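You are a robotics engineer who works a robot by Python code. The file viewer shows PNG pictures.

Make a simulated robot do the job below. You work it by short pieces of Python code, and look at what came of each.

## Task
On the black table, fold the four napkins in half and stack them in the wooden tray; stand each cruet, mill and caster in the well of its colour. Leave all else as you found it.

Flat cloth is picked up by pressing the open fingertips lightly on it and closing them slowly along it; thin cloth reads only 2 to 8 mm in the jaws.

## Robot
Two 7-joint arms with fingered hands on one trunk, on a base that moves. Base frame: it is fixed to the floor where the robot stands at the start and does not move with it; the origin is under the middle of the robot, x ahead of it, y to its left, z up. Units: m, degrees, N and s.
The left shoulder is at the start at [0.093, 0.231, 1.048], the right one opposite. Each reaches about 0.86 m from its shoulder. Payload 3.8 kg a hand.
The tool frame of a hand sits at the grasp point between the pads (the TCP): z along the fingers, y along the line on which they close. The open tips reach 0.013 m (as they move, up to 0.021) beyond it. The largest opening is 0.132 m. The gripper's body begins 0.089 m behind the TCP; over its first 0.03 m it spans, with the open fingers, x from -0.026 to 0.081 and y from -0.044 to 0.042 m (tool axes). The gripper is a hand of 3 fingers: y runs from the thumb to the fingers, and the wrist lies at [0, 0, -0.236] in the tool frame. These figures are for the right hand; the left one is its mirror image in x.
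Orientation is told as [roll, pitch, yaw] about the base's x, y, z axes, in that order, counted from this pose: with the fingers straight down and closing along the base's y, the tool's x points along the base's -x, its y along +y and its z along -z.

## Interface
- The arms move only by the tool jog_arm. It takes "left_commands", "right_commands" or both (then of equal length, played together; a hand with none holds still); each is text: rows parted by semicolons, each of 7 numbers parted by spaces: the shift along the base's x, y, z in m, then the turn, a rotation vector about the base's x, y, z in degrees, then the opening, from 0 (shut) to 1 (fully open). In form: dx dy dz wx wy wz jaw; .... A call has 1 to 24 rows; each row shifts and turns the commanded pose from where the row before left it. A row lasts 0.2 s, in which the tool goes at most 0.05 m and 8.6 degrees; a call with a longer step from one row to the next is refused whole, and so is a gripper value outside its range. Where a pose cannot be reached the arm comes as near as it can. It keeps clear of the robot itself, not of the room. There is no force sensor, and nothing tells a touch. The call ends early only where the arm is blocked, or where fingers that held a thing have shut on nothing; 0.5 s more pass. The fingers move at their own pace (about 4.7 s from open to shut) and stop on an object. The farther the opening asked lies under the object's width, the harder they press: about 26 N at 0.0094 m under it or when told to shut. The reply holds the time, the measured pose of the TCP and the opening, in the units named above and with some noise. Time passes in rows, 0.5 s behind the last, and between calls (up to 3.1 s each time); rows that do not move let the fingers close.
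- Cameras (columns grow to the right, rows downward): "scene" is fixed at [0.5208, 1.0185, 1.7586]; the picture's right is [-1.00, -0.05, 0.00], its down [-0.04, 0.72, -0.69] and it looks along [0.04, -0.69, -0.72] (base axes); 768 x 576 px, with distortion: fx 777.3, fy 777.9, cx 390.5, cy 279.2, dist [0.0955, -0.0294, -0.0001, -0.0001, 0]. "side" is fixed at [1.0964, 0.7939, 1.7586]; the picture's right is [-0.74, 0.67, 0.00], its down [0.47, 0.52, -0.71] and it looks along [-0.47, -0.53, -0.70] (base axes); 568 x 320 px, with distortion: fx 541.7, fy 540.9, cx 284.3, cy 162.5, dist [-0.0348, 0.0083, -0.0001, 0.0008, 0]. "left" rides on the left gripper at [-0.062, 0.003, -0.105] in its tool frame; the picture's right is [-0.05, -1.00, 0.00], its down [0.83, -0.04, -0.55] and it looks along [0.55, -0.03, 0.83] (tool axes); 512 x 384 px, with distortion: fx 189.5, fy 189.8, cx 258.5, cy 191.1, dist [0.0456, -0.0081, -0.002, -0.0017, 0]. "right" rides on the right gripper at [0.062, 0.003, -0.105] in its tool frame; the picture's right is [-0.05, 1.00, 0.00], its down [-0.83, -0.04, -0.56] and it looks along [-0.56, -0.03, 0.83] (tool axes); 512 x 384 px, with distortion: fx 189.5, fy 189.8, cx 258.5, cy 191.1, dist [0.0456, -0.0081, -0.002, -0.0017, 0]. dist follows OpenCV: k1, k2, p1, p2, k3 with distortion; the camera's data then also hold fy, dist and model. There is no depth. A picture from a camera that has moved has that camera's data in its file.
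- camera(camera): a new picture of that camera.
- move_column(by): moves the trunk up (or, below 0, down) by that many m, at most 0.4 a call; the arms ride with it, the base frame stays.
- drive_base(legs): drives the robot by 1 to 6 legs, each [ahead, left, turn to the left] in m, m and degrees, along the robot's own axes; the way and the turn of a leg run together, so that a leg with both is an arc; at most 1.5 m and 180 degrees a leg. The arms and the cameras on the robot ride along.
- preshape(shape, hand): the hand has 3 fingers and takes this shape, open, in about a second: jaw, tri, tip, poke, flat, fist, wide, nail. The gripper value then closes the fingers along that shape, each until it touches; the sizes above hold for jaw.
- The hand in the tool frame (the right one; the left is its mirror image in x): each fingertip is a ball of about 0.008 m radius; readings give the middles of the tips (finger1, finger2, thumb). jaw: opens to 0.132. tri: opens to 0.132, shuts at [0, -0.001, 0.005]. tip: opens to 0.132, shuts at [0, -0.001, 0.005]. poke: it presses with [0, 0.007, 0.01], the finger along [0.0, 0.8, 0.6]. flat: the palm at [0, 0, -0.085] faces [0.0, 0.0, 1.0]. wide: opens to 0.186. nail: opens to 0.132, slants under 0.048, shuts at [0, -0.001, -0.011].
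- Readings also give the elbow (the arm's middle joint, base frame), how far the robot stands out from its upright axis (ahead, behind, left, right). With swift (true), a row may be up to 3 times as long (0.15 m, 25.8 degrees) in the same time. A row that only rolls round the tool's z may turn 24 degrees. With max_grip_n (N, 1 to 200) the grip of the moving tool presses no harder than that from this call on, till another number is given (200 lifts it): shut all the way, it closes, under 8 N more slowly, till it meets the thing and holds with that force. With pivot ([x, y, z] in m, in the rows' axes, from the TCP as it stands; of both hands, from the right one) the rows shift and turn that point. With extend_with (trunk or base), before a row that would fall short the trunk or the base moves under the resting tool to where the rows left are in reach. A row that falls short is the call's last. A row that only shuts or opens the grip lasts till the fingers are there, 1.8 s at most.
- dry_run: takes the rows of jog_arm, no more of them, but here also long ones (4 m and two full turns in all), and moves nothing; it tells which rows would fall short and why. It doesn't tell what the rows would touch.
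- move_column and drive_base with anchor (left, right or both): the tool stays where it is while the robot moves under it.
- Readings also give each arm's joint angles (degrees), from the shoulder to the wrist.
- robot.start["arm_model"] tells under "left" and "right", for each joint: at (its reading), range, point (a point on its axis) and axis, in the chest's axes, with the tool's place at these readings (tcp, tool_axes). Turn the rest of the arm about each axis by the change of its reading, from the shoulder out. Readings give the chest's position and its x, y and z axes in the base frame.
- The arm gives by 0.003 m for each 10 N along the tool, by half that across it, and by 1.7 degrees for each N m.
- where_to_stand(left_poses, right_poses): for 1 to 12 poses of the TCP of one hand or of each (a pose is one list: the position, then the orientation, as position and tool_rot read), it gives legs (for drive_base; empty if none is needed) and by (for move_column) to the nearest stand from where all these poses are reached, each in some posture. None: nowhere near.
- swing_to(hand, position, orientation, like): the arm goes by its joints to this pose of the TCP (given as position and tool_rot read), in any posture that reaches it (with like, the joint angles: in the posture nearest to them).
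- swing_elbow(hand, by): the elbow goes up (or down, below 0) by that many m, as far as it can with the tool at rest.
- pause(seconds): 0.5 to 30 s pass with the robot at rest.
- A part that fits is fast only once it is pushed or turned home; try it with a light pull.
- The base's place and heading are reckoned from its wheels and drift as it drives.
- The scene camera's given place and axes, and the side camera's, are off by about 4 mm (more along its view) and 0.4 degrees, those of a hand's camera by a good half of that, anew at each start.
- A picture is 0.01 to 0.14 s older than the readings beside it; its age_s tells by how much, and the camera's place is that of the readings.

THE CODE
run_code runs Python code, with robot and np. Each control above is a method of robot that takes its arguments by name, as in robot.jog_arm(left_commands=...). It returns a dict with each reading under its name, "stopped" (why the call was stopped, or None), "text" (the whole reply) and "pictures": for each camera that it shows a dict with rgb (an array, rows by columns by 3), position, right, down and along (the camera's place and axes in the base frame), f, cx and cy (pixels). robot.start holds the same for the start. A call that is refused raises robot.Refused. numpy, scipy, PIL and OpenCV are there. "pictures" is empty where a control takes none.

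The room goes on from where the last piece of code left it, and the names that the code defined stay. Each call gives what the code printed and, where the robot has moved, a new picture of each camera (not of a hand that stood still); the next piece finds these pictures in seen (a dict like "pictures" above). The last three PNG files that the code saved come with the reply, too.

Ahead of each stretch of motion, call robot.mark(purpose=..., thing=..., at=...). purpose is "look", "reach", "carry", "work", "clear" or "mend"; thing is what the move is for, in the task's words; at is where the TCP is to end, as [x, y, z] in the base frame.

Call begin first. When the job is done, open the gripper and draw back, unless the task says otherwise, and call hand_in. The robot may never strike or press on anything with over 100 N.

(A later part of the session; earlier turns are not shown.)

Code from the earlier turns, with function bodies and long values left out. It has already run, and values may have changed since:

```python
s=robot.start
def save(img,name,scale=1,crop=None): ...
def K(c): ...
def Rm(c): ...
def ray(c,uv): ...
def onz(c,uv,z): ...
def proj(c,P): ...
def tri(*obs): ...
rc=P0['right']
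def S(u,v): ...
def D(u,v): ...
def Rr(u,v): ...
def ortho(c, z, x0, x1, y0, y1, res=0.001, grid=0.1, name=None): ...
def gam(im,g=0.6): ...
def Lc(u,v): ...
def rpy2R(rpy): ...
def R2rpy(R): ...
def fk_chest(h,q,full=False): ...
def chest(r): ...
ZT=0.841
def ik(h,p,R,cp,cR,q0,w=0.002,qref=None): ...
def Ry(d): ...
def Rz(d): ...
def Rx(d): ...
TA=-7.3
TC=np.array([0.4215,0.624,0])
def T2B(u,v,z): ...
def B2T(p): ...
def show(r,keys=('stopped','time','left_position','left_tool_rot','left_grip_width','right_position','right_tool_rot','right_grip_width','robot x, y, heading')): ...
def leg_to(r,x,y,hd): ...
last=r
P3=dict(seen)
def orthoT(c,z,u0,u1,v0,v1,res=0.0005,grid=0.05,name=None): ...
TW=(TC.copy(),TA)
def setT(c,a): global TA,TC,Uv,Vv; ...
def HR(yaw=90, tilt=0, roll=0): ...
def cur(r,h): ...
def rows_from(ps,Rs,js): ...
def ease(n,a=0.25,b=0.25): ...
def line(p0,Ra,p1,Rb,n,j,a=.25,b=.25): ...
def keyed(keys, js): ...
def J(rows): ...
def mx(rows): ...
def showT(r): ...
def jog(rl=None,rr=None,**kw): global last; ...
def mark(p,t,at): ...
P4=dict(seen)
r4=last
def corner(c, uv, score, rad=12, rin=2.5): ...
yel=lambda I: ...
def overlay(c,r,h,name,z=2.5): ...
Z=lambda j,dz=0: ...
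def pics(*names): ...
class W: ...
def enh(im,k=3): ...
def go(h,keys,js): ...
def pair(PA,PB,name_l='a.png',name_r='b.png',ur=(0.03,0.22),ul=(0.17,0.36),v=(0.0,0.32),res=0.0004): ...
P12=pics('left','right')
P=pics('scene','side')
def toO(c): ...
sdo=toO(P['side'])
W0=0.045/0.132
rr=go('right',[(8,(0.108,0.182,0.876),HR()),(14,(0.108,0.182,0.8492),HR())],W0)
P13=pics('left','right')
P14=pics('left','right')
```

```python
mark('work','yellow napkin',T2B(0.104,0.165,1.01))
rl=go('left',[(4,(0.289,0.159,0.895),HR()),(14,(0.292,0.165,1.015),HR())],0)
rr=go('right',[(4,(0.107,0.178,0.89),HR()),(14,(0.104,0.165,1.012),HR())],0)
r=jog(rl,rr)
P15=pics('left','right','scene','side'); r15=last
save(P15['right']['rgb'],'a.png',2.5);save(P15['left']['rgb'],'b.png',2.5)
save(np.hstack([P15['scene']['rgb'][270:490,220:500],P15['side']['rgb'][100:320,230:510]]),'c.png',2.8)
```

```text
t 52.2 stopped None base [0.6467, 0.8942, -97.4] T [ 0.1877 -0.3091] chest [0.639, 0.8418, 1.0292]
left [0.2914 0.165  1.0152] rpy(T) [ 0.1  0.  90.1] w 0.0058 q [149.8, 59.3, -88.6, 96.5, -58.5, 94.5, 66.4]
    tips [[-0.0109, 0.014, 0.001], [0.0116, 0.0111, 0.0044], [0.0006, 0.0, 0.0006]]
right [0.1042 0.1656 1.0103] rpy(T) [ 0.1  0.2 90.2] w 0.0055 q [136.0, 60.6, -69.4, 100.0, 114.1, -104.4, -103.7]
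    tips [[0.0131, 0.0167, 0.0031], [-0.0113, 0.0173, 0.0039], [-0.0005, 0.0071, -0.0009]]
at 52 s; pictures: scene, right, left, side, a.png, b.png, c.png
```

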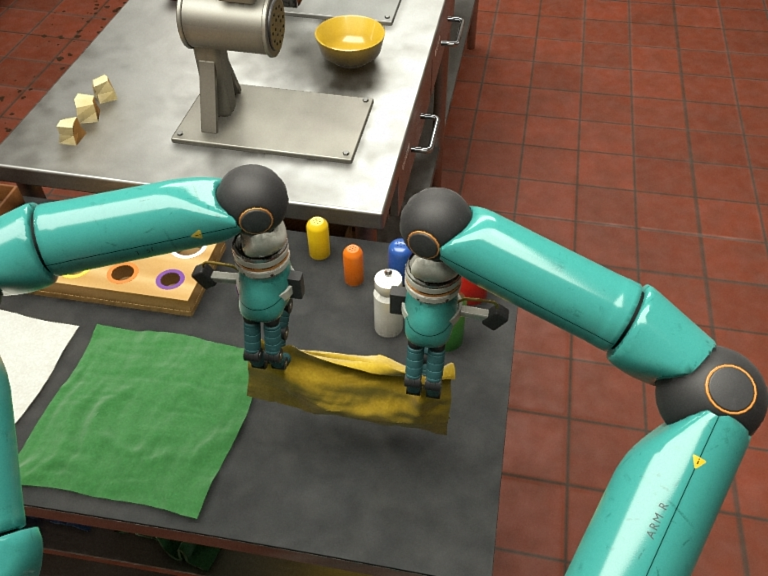

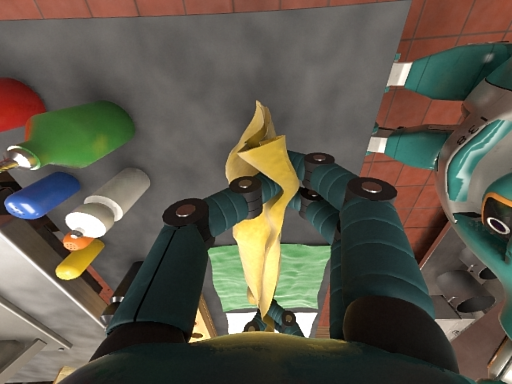

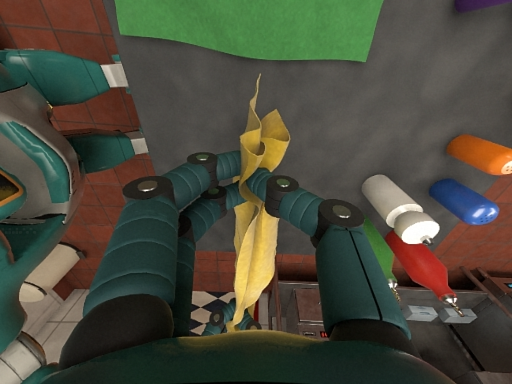

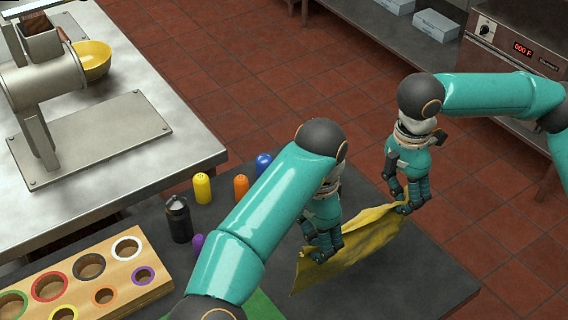

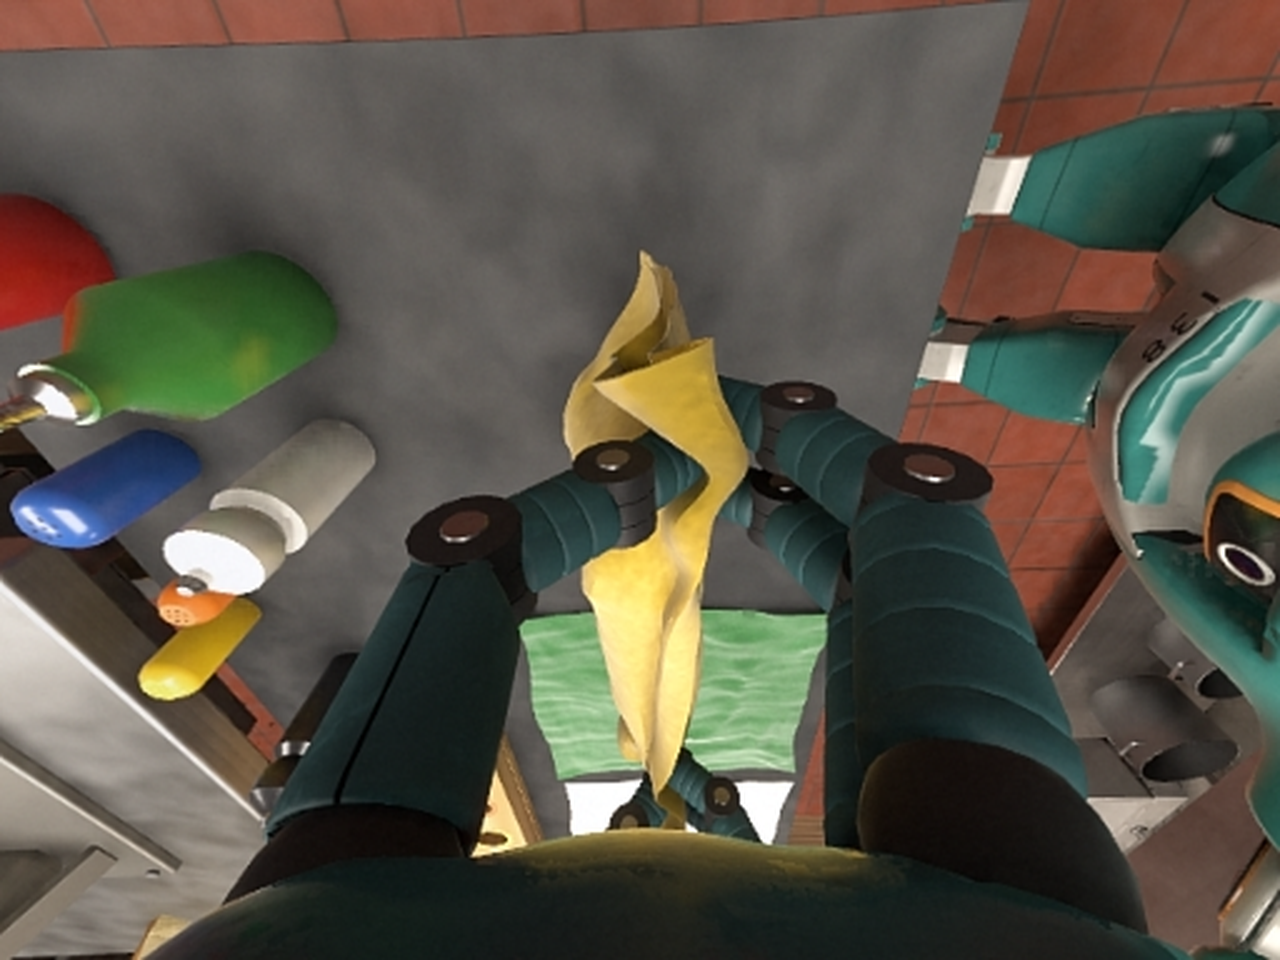

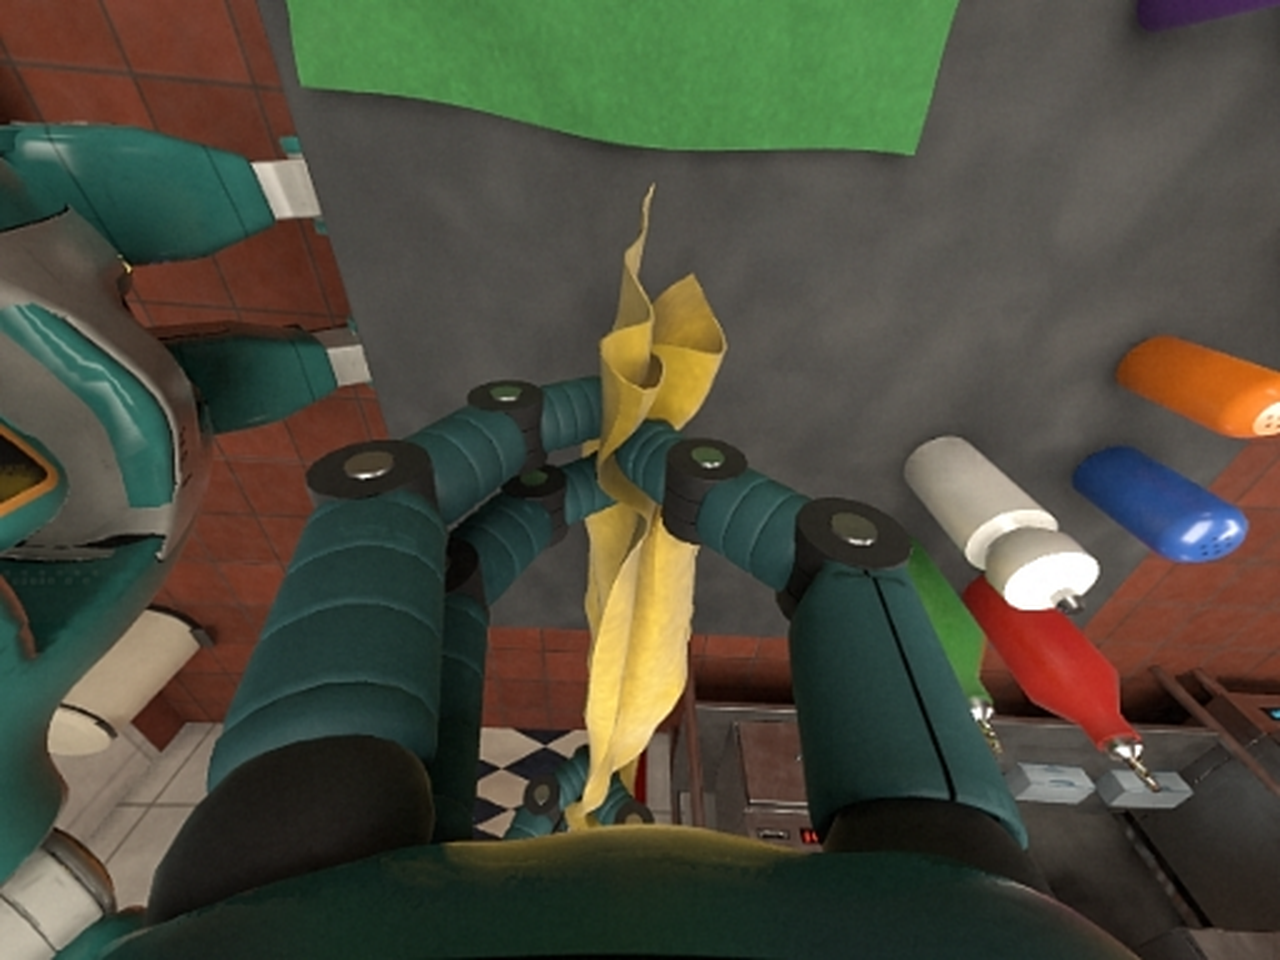

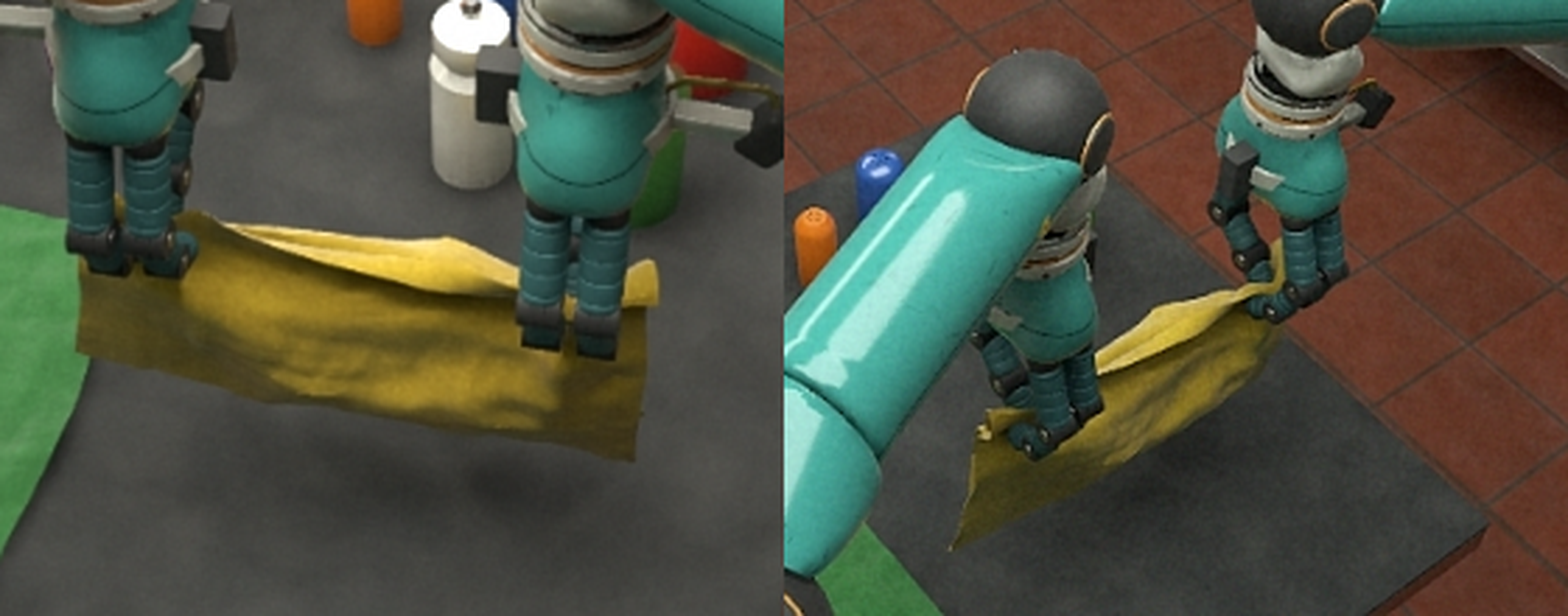

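```python
sco=toO(P15['scene']); sdo=toO(P15['side'])
q=lambda u,v:((u+.5)/2.5-.5,(v+.5)/2.5-.5)
def T3(*o): p,e=tri(*o); return B2T(p),round(e,4)
print('near-left',T3((sco,(247.2,394.7)),(sdo,(289.3,296.1)),(P15['left'],q(653,184))))
print('near-right',T3((sco,(446.5,434.3)),(P15['right'],q(643,251))),T3((sco,(446.5,434.3)),(P15['right'],q(668,272))))
print('far-right?',T3((sco,(449.3,416.8)),(P15['right'],q(643,251))))
print('far-left?',T3((P15['left'],q(694,274)),(P15['right'],q(625,755))))
save(P15['right']['rgb'],'a.png',8,(200,80,330,200));save(P15['left']['rgb'],'b.png',8,(200,60,330,200))
save(gam(P15['scene']['rgb']),'c.png',6,(230,330,480,450))
```

```text
near-left (array([0.3446, 0.1645, 0.9043]), np.float64(0.0036))
near-right (array([0.0764, 0.1662, 0.8752]), np.float64(0.0003)) (array([0.079 , 0.1549, 0.8943]), np.float64(0.003))
far-right? (array([0.0727, 0.166 , 0.9155]), np.float64(0.0025))
far-left? (array([0.3256, 0.1823, 0.9727]), np.float64(0.0066))
at 52 s; pictures: a.png, b.png, c.png
```

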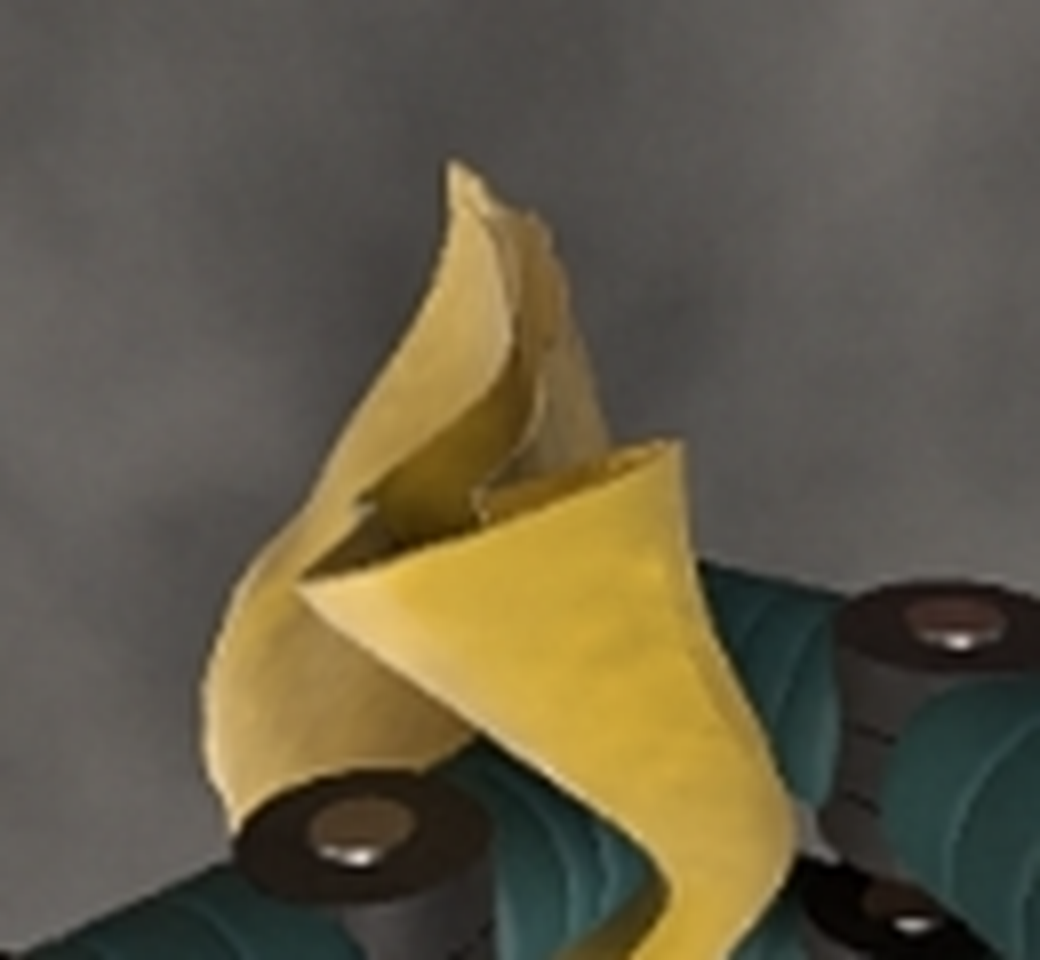

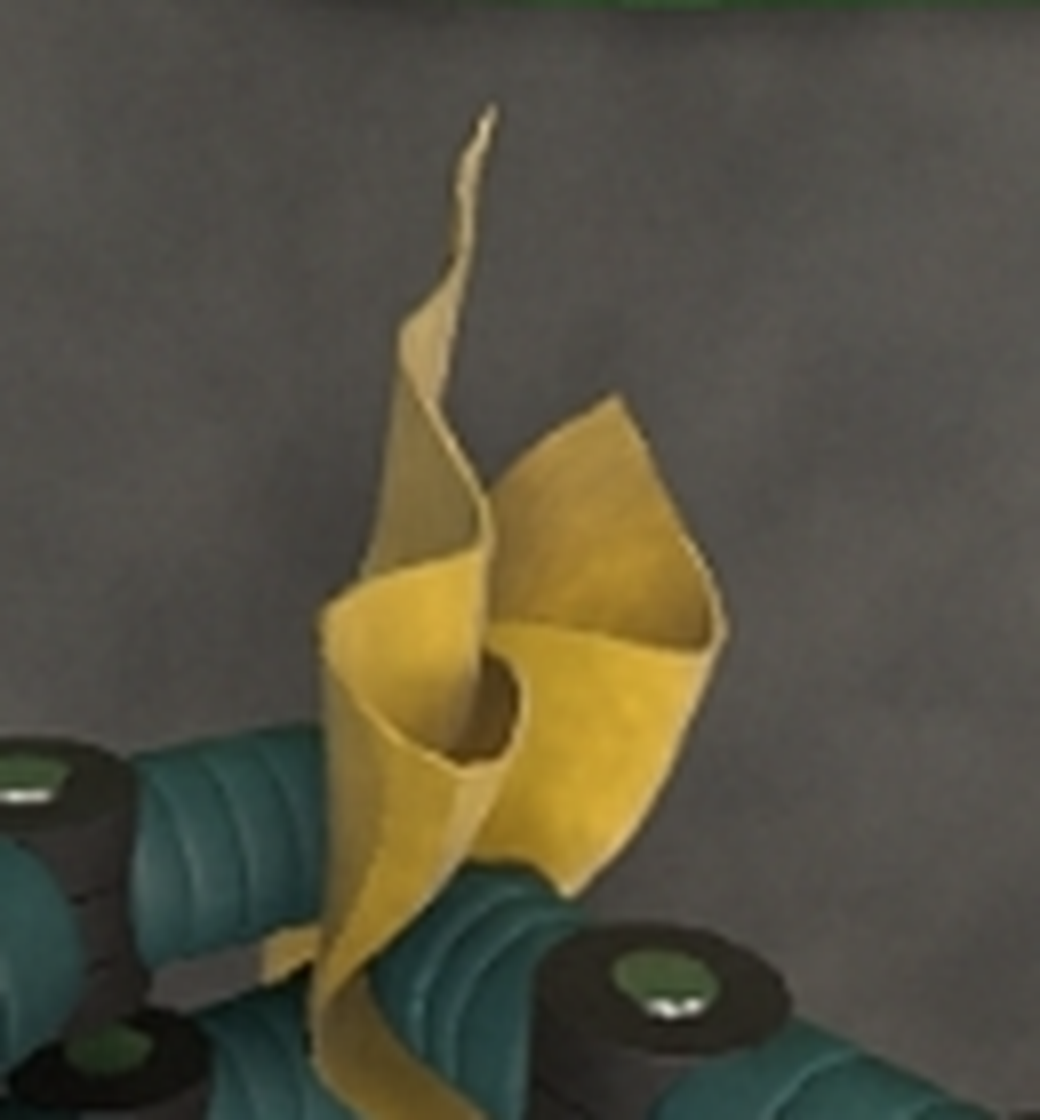

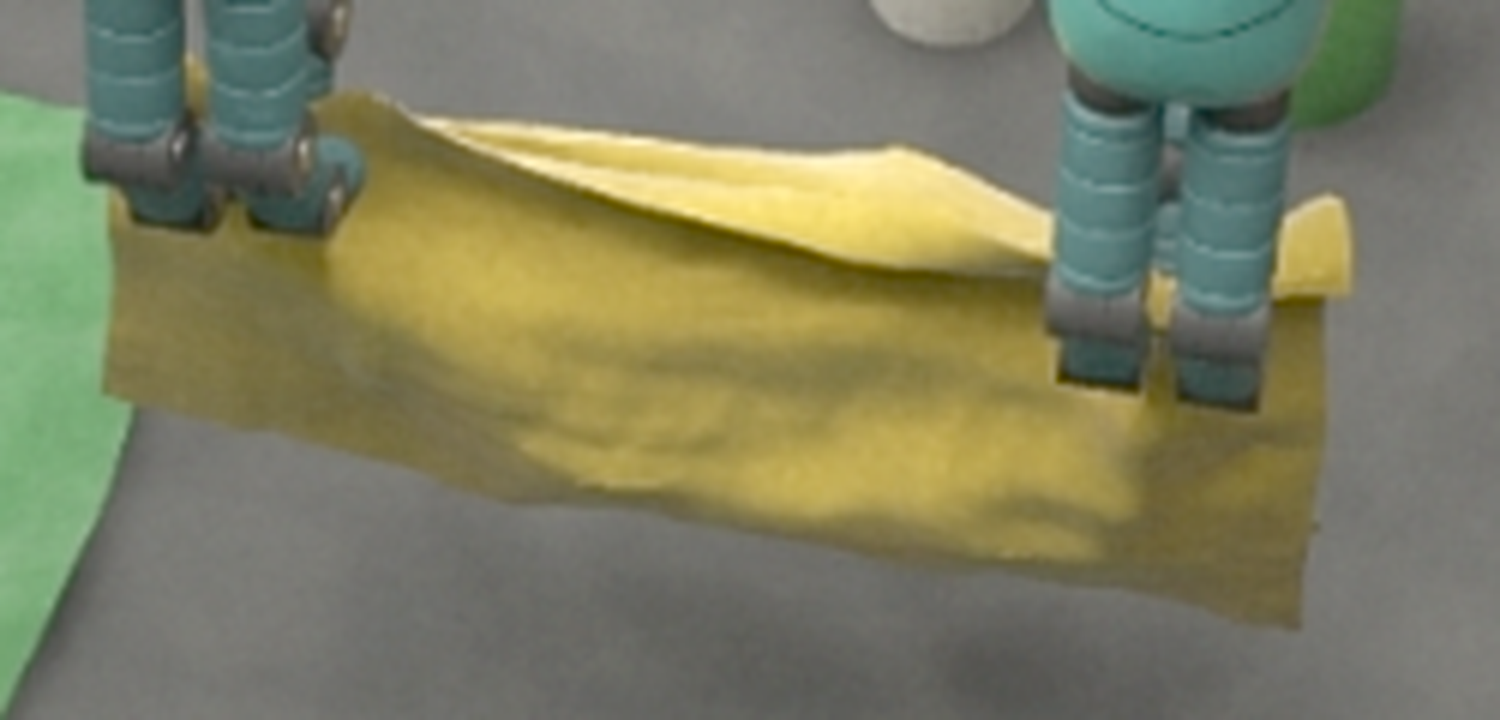

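```python
mark('carry','yellow napkin',T2B(0.94,0.45,0.99))
tg=T2B(1.03,-0.27,0); L=leg_to(last,tg[0],tg[1],TA-90); print(L)
last=robot.drive_base(legs=[L]); showT(last)
P16=pics('left','right'); r16=last
save(P16['right']['rgb'],'a.png',2.5);save(P16['left']['rgb'],'b.png',2.5)
```

```text
[0.0567, 0.8413, -2.4]
t 60.1 stopped None base [1.4622, 0.7267, -99.0] T [ 1.0198 -0.2829] chest [1.4573, 0.6745, 1.0293]
left [1.1143 0.1931 1.0148] rpy(T) [ 0.1  0.1 88.5] w 0.0058 q [149.8, 59.3, -88.6, 96.5, -58.5, 94.5, 66.4]
    tips [[-0.0109, 0.014, 0.001], [0.0116, 0.0111, 0.0044], [0.0006, 0.0, 0.0006]]
right [0.9267 0.1886 1.0099] rpy(T) [ 0.1  0.2 88.6] w 0.0055 q [136.0, 60.6, -69.4, 100.0, 114.1, -104.4, -103.7]
    tips [[0.0131, 0.0167, 0.0031], [-0.0113, 0.0173, 0.0039], [-0.0005, 0.0071, -0.0009]]
at 60 s; pictures: scene, right, left, side, a.png, b.png
```

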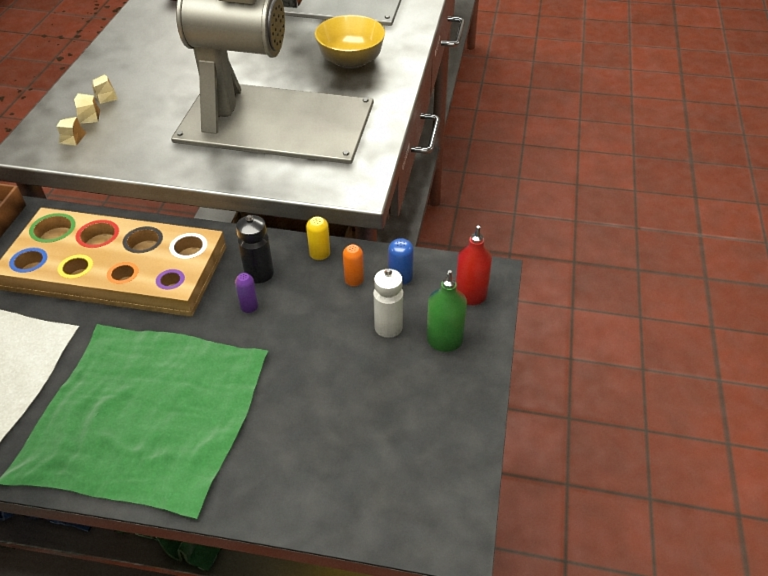

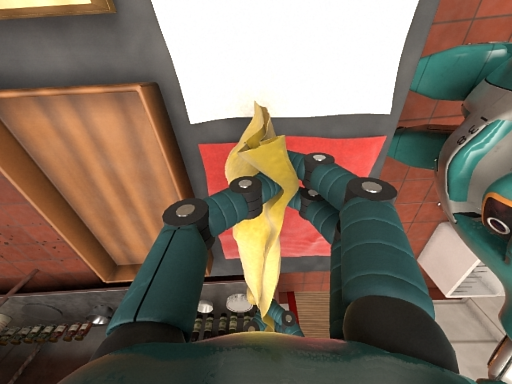

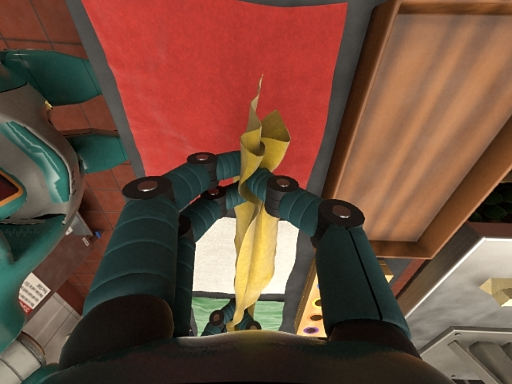

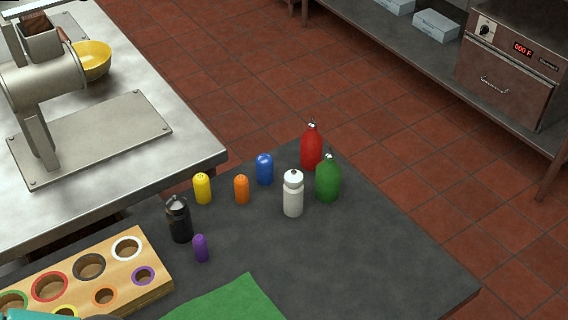

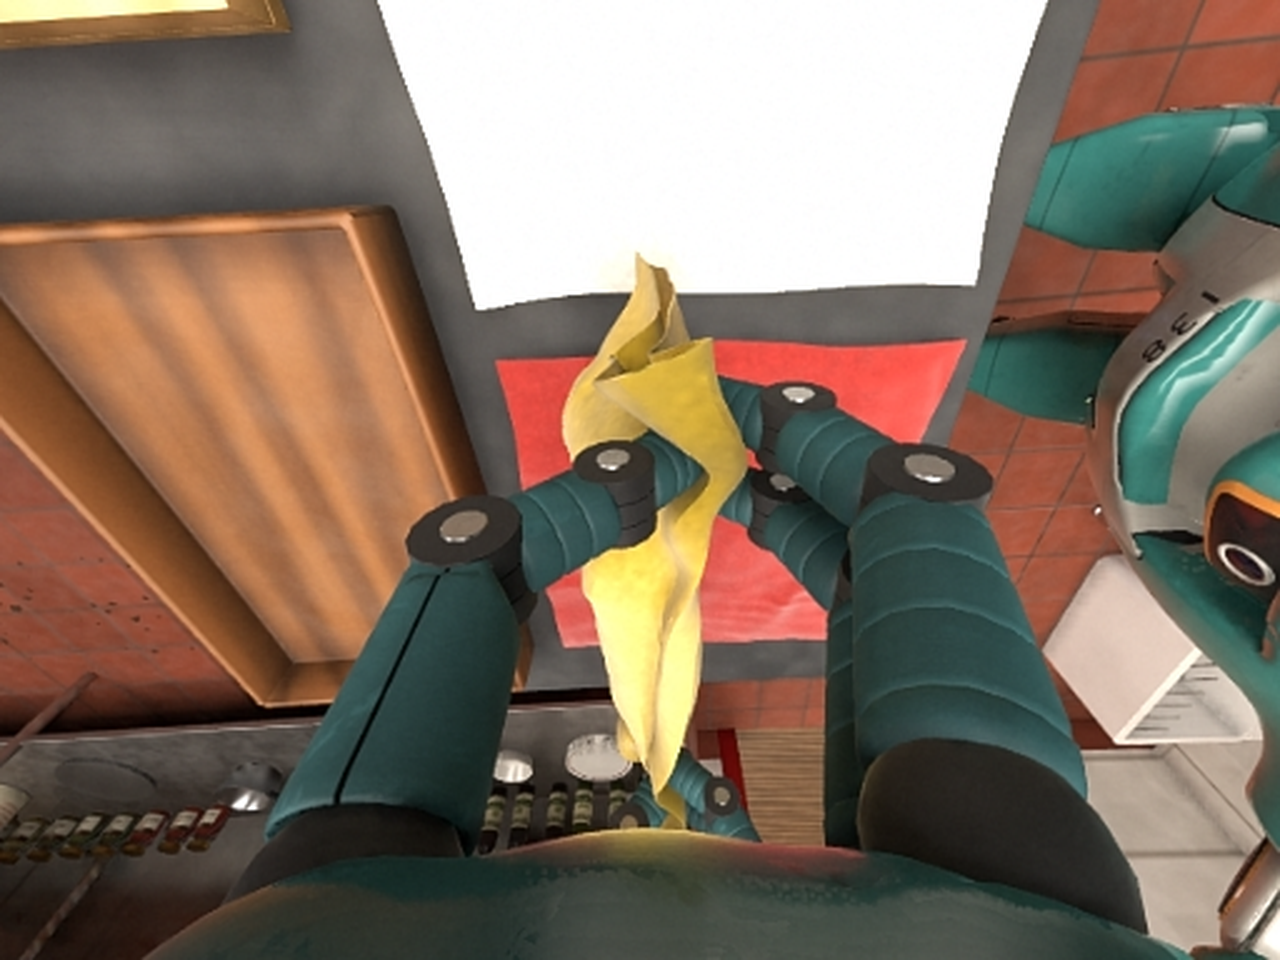

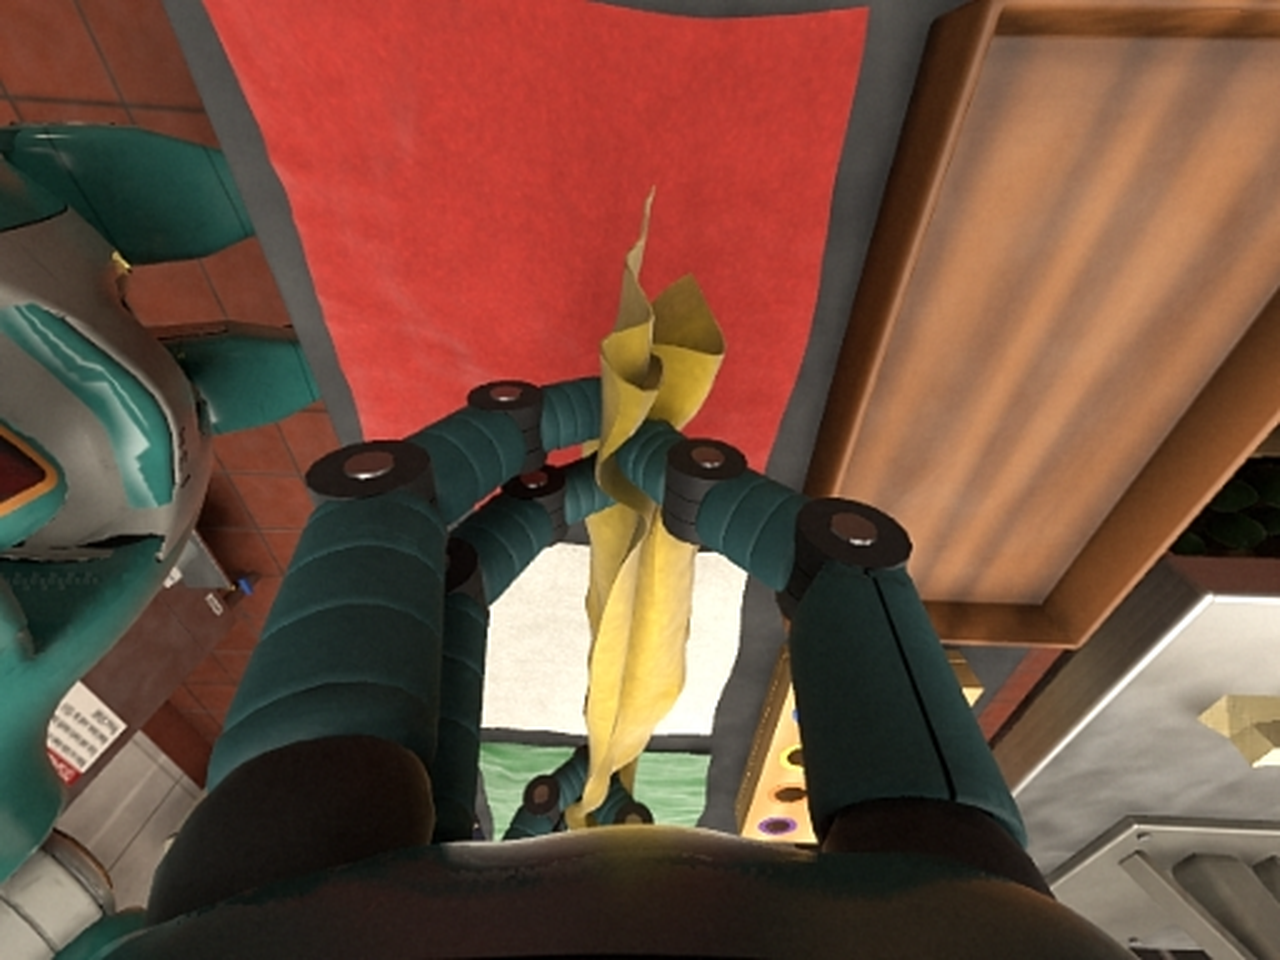

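```python
a=orthoT(P16['right'],ZT+0.003,0.7,1.35,-0.05,0.65,res=0.001);b=orthoT(P16['left'],ZT+0.003,0.7,1.35,-0.05,0.65,res=0.001)
save(np.hstack([b,a]),'a.png')
cl,cr=P16['left'],P16['right']
for z in(0.846,):
    print('floor', [B2T(onz(cl,q(*p),z)) for p in[(995,36),(1042,604)]],[B2T(onz(cr,q(*p),z)) for p in[(293,662)]])
for z in(0.87,0.88,0.89):
    print('rim',z,'L:',[B2T(onz(cl,q(*p),z)) for p in[(1000,0),(1078,647)]],'R:',[B2T(onz(cr,q(*p),z)) for p in[(349,211),(262,706),(520,690)]])
print('foot',[B2T(onz(cr,q(*p),ZT)) for p in[(392,206)]],[B2T(onz(cl,q(*p),ZT)) for p in[(935,18)]])
print('front edge R',[B2T(onz(cr,q(*p),ZT)) for p in[(1100,0),(955,430)]],'L',[B2T(onz(cl,q(*p),ZT)) for p in[(160,0),(335,440)]])
print('rack foot',B2T(onz(cr,q(291,31),ZT)))
```

```text
floor [array([1.2167, 0.3346, 0.846 ]), array([0.8777, 0.5215, 0.846 ])] [array([1.2122, 0.5233, 0.846 ])]
rim 0.87 L: [array([1.2226, 0.3195, 0.87  ]), array([0.8559, 0.5432, 0.87  ])] R: [array([0.8751, 0.3165, 0.87  ]), array([1.2371, 0.5465, 0.87  ]), array([1.2372, 0.3225, 0.87  ])]
rim 0.88 L: [array([1.2207, 0.3143, 0.88  ]), array([0.8688, 0.5291, 0.88  ])] R: [array([0.8747, 0.3111, 0.88  ]), array([1.2219, 0.5318, 0.88  ]), array([1.222 , 0.3168, 0.88  ])]
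rim 0.89 L: [array([1.2188, 0.3091, 0.89  ]), array([0.8816, 0.5149, 0.89  ])] R: [array([0.8742, 0.3057, 0.89  ]), array([1.2067, 0.517 , 0.89  ]), array([1.2068, 0.3112, 0.89  ])]
foot [array([0.8755, 0.3104, 0.841 ])] [array([1.2227, 0.31  , 0.841 ])]
front edge R [array([ 0.8294, -0.0033,  0.841 ]), array([ 1.0237, -0.0028,  0.841 ])] L [array([ 1.2174, -0.0084,  0.841 ]), array([ 1.0141, -0.0105,  0.841 ])]
rack foot [0.8131 0.3273 0.841 ]
at 60 s; pictures: a.png
```

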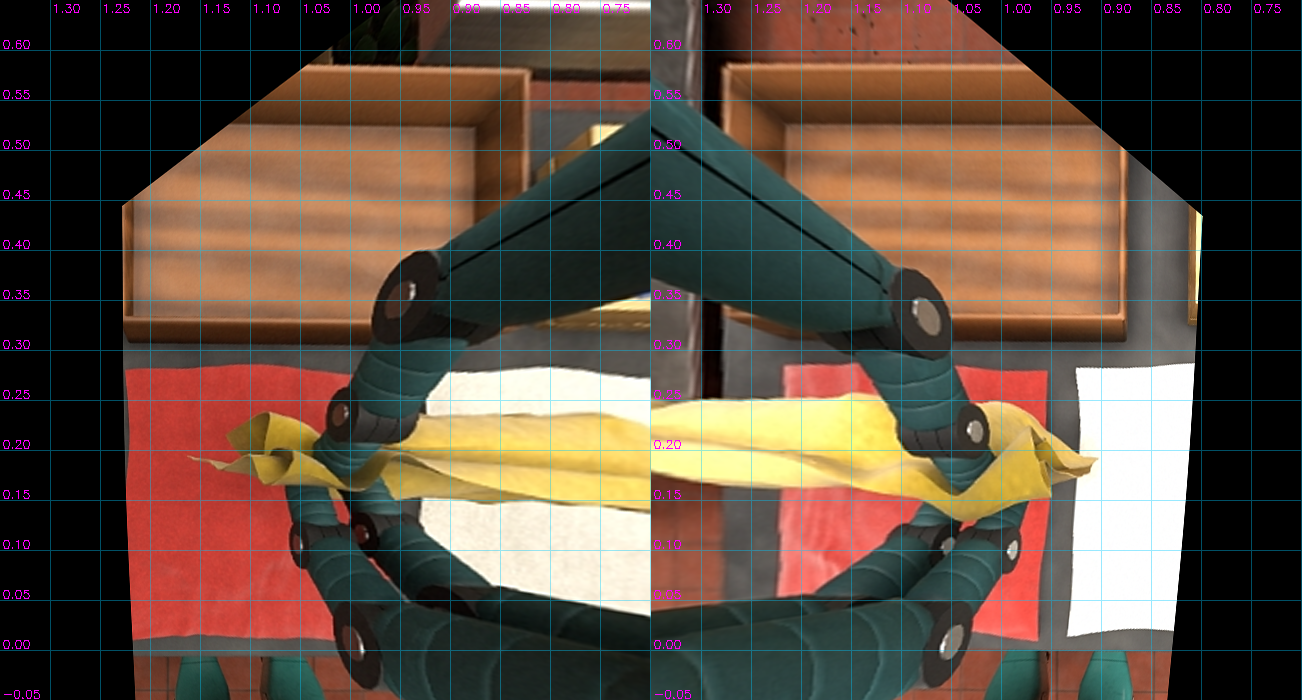

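```python
def intool(c,r,h,uv,x):
    p,R=cur(r,h); o,d=ray(c,uv); o=R.T@(o-p); d=R.T@d; return o+d*(x-o[0])/d[0]
print('shut  finger',[intool(P16['right'],r16,'right',q(*p),0.022) for p in[(799,394),(930,466)]],'thumb',[intool(P16['right'],r16,'right',q(*p),0.011) for p in[(613,459),(463,526)]])
print('0.046 finger',[intool(P4['right'],r4,'right',q(*p),0.022) for p in[(849,395),(980,476)]],'thumb',[intool(P4['right'],r4,'right',q(*p),0.011) for p in[(466,462),(317,555)]])
print('open  finger',[intool(P3['right'],s,'right',q(*p),0.022) if 0 else intool(rc,s,'right',q(*p),0.022) for p in[(988,397),(1040,487)]],'thumb',[intool(rc,s,'right',q(*p),0.011) for p in[(322,469),(294,563)]])
print('disc radii',np.linalg.norm(intool(P16['right'],r16,'right',q(762,396),0.022)-intool(P16['right'],r16,'right',q(837,396),0.022))/2,np.linalg.norm(intool(P16['right'],r16,'right',q(868,466),0.022)-intool(P16['right'],r16,'right',q(992,480),0.022))/2)
UL,UR=1.048+0.094,1.048-0.094
rl=go('left',[(5,(1.128,0.33,1.035),HR(tilt=12)),(11,(UL,0.505,1.0),HR(tilt=32))],0)
rr=go('right',[(5,(0.94,0.33,1.035),HR(tilt=12)),(11,(UR,0.505,1.0),HR(tilt=32))],0)
print(mx(rl),robot.dry_run(left_commands=J(rl),right_commands=J(rr))['text'])
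```

```text
shut  finger [array([ 0.022 ,  0.0321, -0.0154]), array([ 0.022 ,  0.0441, -0.0439])] thumb [array([ 0.011 , -0.0067, -0.0193]), array([ 0.011 , -0.0319, -0.04  ])]
0.046 finger [array([ 0.022 ,  0.0408, -0.0184]), array([ 0.022 ,  0.0488, -0.0479])] thumb [array([ 0.011, -0.038, -0.019]), array([ 0.011 , -0.0534, -0.0466])]
open  finger [array([ 0.022 ,  0.0642, -0.0226]), array([ 0.022 ,  0.0546, -0.051 ])] thumb [array([ 0.011 , -0.0683, -0.0191]), array([ 0.011 , -0.0563, -0.048 ])]
disc radii 0.007252660787081344 0.00804089161130282
(11, np.float64(0.0392), np.float64(4.43)) every row is in reach
left fingertips at the last pose, as now bent (base frame): [[1.462, -0.062, 0.991], [1.438, -0.062, 0.99], [1.448, -0.071, 0.999]]
right fingertips at the last pose, as now bent (base frame): [[1.253, -0.024, 0.988], [1.277, -0.028, 0.988], [1.264, -0.032, 0.997]]
at 60 s; pictures: scene, side
```

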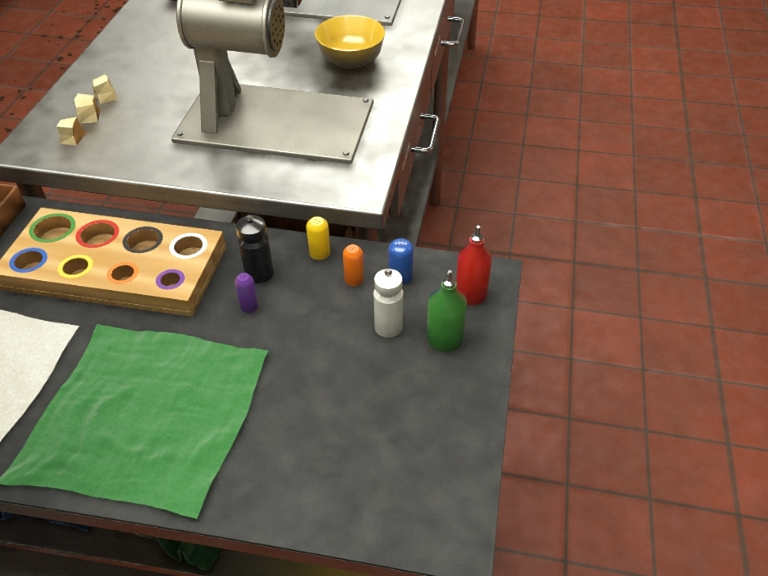

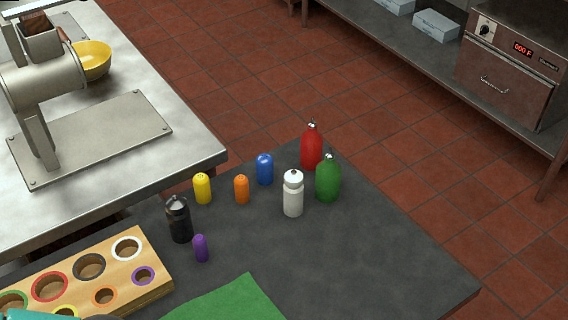

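```python
mark('carry','yellow napkin',T2B(UR,0.39,0.878))
rl=go('left',[(6,(1.130,0.34,1.035),HR(tilt=14)),(13,(UL,0.505,0.992),HR(tilt=32))],0)
rr=go('right',[(6,(0.942,0.34,1.035),HR(tilt=14)),(13,(UR,0.505,0.992),HR(tilt=32))],0)
r=jog(rl,rr)
P17=pics('left','right'); r17=last
save(P17['right']['rgb'],'a.png',2.5);save(P17['left']['rgb'],'b.png',2.5)
```

```text
t 63.3 stopped None base [1.4622, 0.7267, -99.0] T [ 1.0198 -0.2829] chest [1.4571, 0.6746, 1.0292]
left [1.1416 0.5048 0.9925] rpy(T) [-31.9   0.   90.1] w 0.0055 q [137.5, 38.4, -91.8, 43.0, -86.9, 70.8, 35.1]
    tips [[-0.0109, 0.014, 0.001], [0.0116, 0.0111, 0.0044], [0.0006, 0.0, 0.0006]]
right [0.9546 0.5047 0.9916] rpy(T) [-31.8  -0.1  90.2] w 0.0055 q [133.5, 33.4, -77.3, 39.5, 79.8, -76.7, -143.0]
    tips [[0.0123, 0.0177, 0.0039], [-0.0113, 0.0173, 0.0039], [-0.0005, 0.0071, -0.0009]]
at 64 s; pictures: scene, right, left, side, a.png, b.png
```

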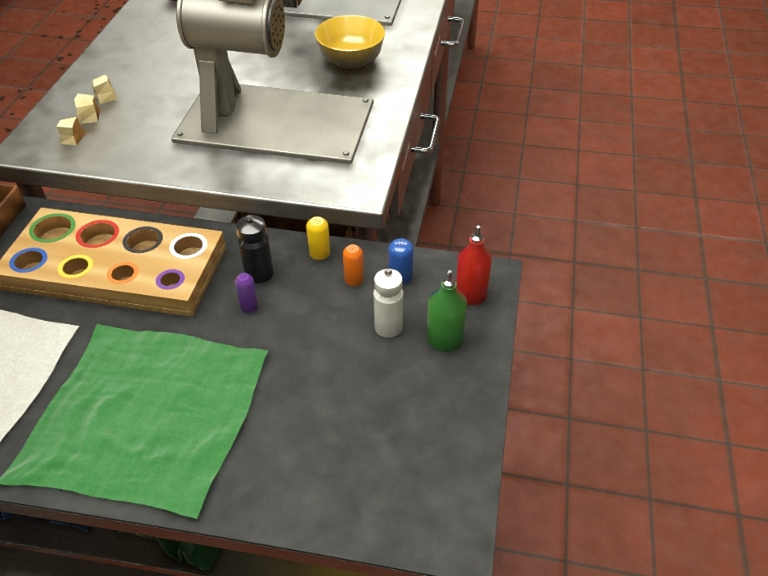

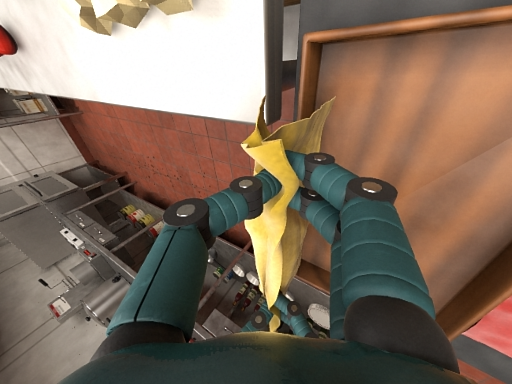

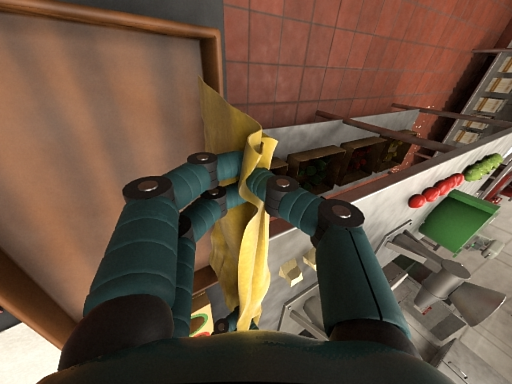

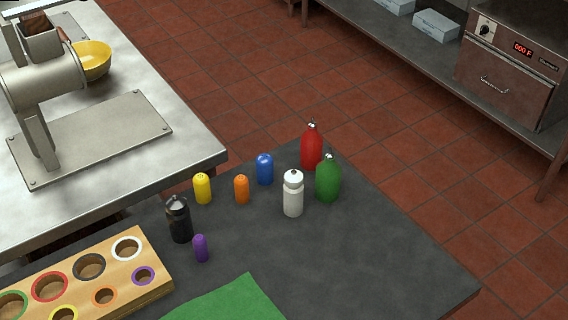

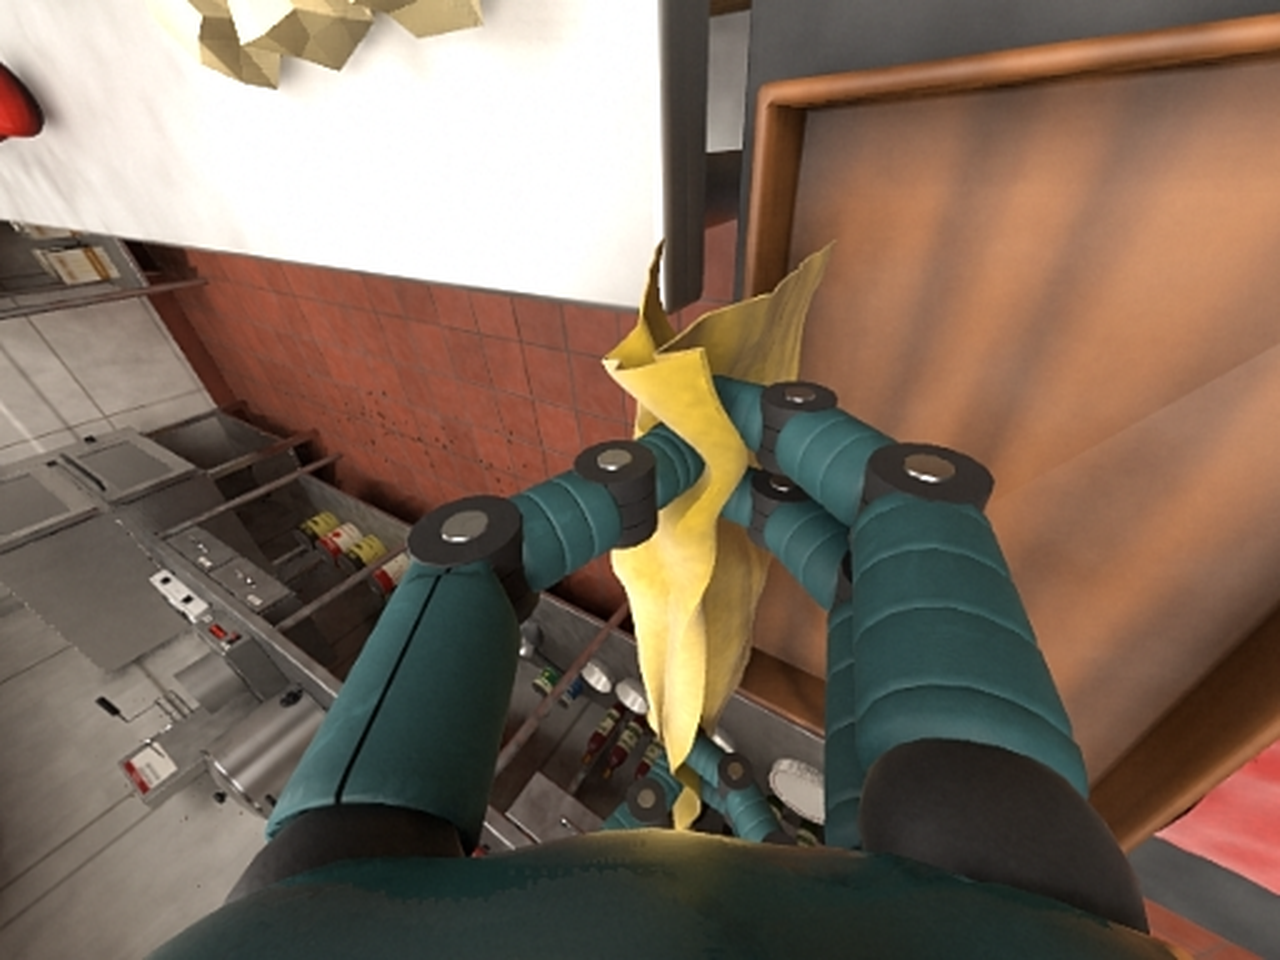

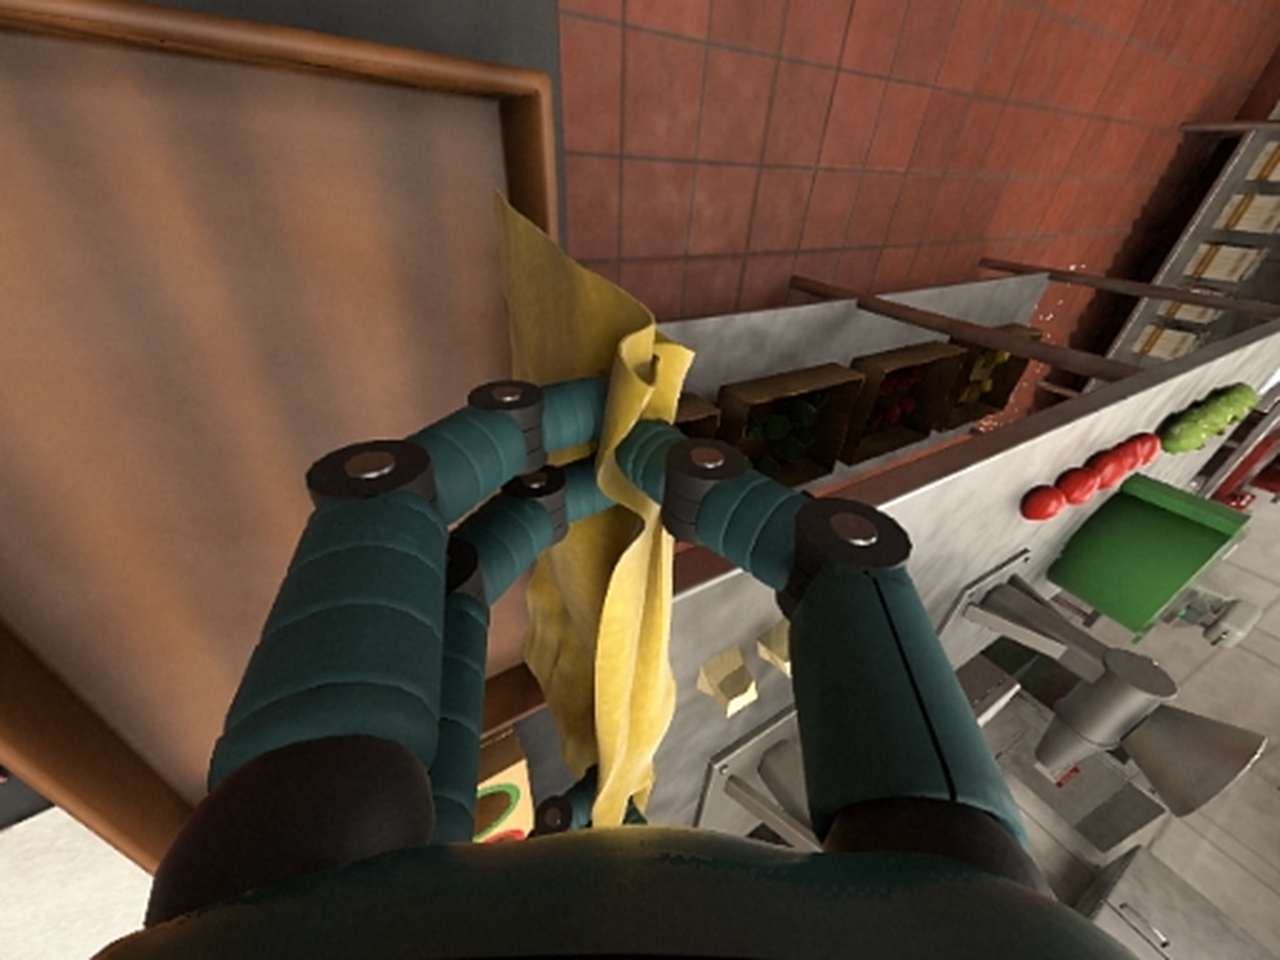

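```python
def pinch(r,h):
    p,R=cur(r,h); t=np.array(r[h+'_fingertips']); return p+R@((t[0]+t[1])/4+t[2]/2)
def along(c,uv,P,Ls):
    o,d=ray(c,uv); b=(P-o)@d; m2=np.sum((P-o)**2)-b*b
    return [B2T(o+d*(b+np.sqrt(max(L*L-m2,0)))) for L in Ls]
for h,pts_ in(('right',[(664,240),(835,240)]),('left',[(497,190),(694,352)])):
    print(h,'pinch',B2T(pinch(r17,h)))
    for uv in pts_: print(uv,along(P17[h],q(*uv),pinch(r17,h),(0.06,0.08,0.10,0.12,0.14)))
print('rim far corners',B2T(onz(P17['right'],q(765,90),0.881)),B2T(onz(P17['left'],q(545,78),0.881)))
print('floor corners',B2T(onz(P17['right'],q(806,108),0.846)),B2T(onz(P17['left'],q(499,99),0.846)))
print(T3((P17['left'],q(499,99)),(P16['right'],q(293,662))),T3((P17['right'],q(806,108)),(P16['left'],q(1042,604))))
save(P17['right']['rgb'],'a.png',7,(210,80,360,220));save(P17['left']['rgb'],'b.png',7,(180,60,330,220))
```

```text
right pinch [0.9545 0.4951 0.9838]
(664, 240) [array([0.9112, 0.522 , 0.9524]), array([0.9149, 0.5364, 0.9279]), array([0.9181, 0.5483, 0.9074]), array([0.9211, 0.5595, 0.8883]), array([0.924 , 0.5704, 0.8698])]
(835, 240) [array([0.911 , 0.4776, 0.9464]), array([0.9157, 0.4848, 0.9147]), array([0.9192, 0.4902, 0.8904]), array([0.9225, 0.4953, 0.8682]), array([0.9256, 0.5   , 0.8469])]
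left pinch [1.1411 0.5004 0.9878]
(497, 190) [array([1.196 , 0.4775, 0.977 ]), array([1.1927, 0.4929, 0.9271]), array([1.1909, 0.5009, 0.9011]), array([1.1894, 0.508 , 0.8782]), array([1.1879, 0.5147, 0.8566])]
(694, 352) [array([1.1487, 0.5478, 0.9518]), array([1.1417, 0.5609, 0.9355]), array([1.1351, 0.5735, 0.9198]), array([1.1285, 0.5858, 0.9045]), array([1.122 , 0.598 , 0.8893])]
rim far corners [0.8769 0.5231 0.881 ] [1.2215 0.5278 0.881 ]
floor corners [0.8812 0.5192 0.846 ] [1.2166 0.5228 0.846 ]
(array([1.2159, 0.5249, 0.8435]), np.float64(0.0015)) (array([0.8812, 0.518 , 0.8491]), np.float64(0.0003))
at 64 s; pictures: a.png, b.png
```

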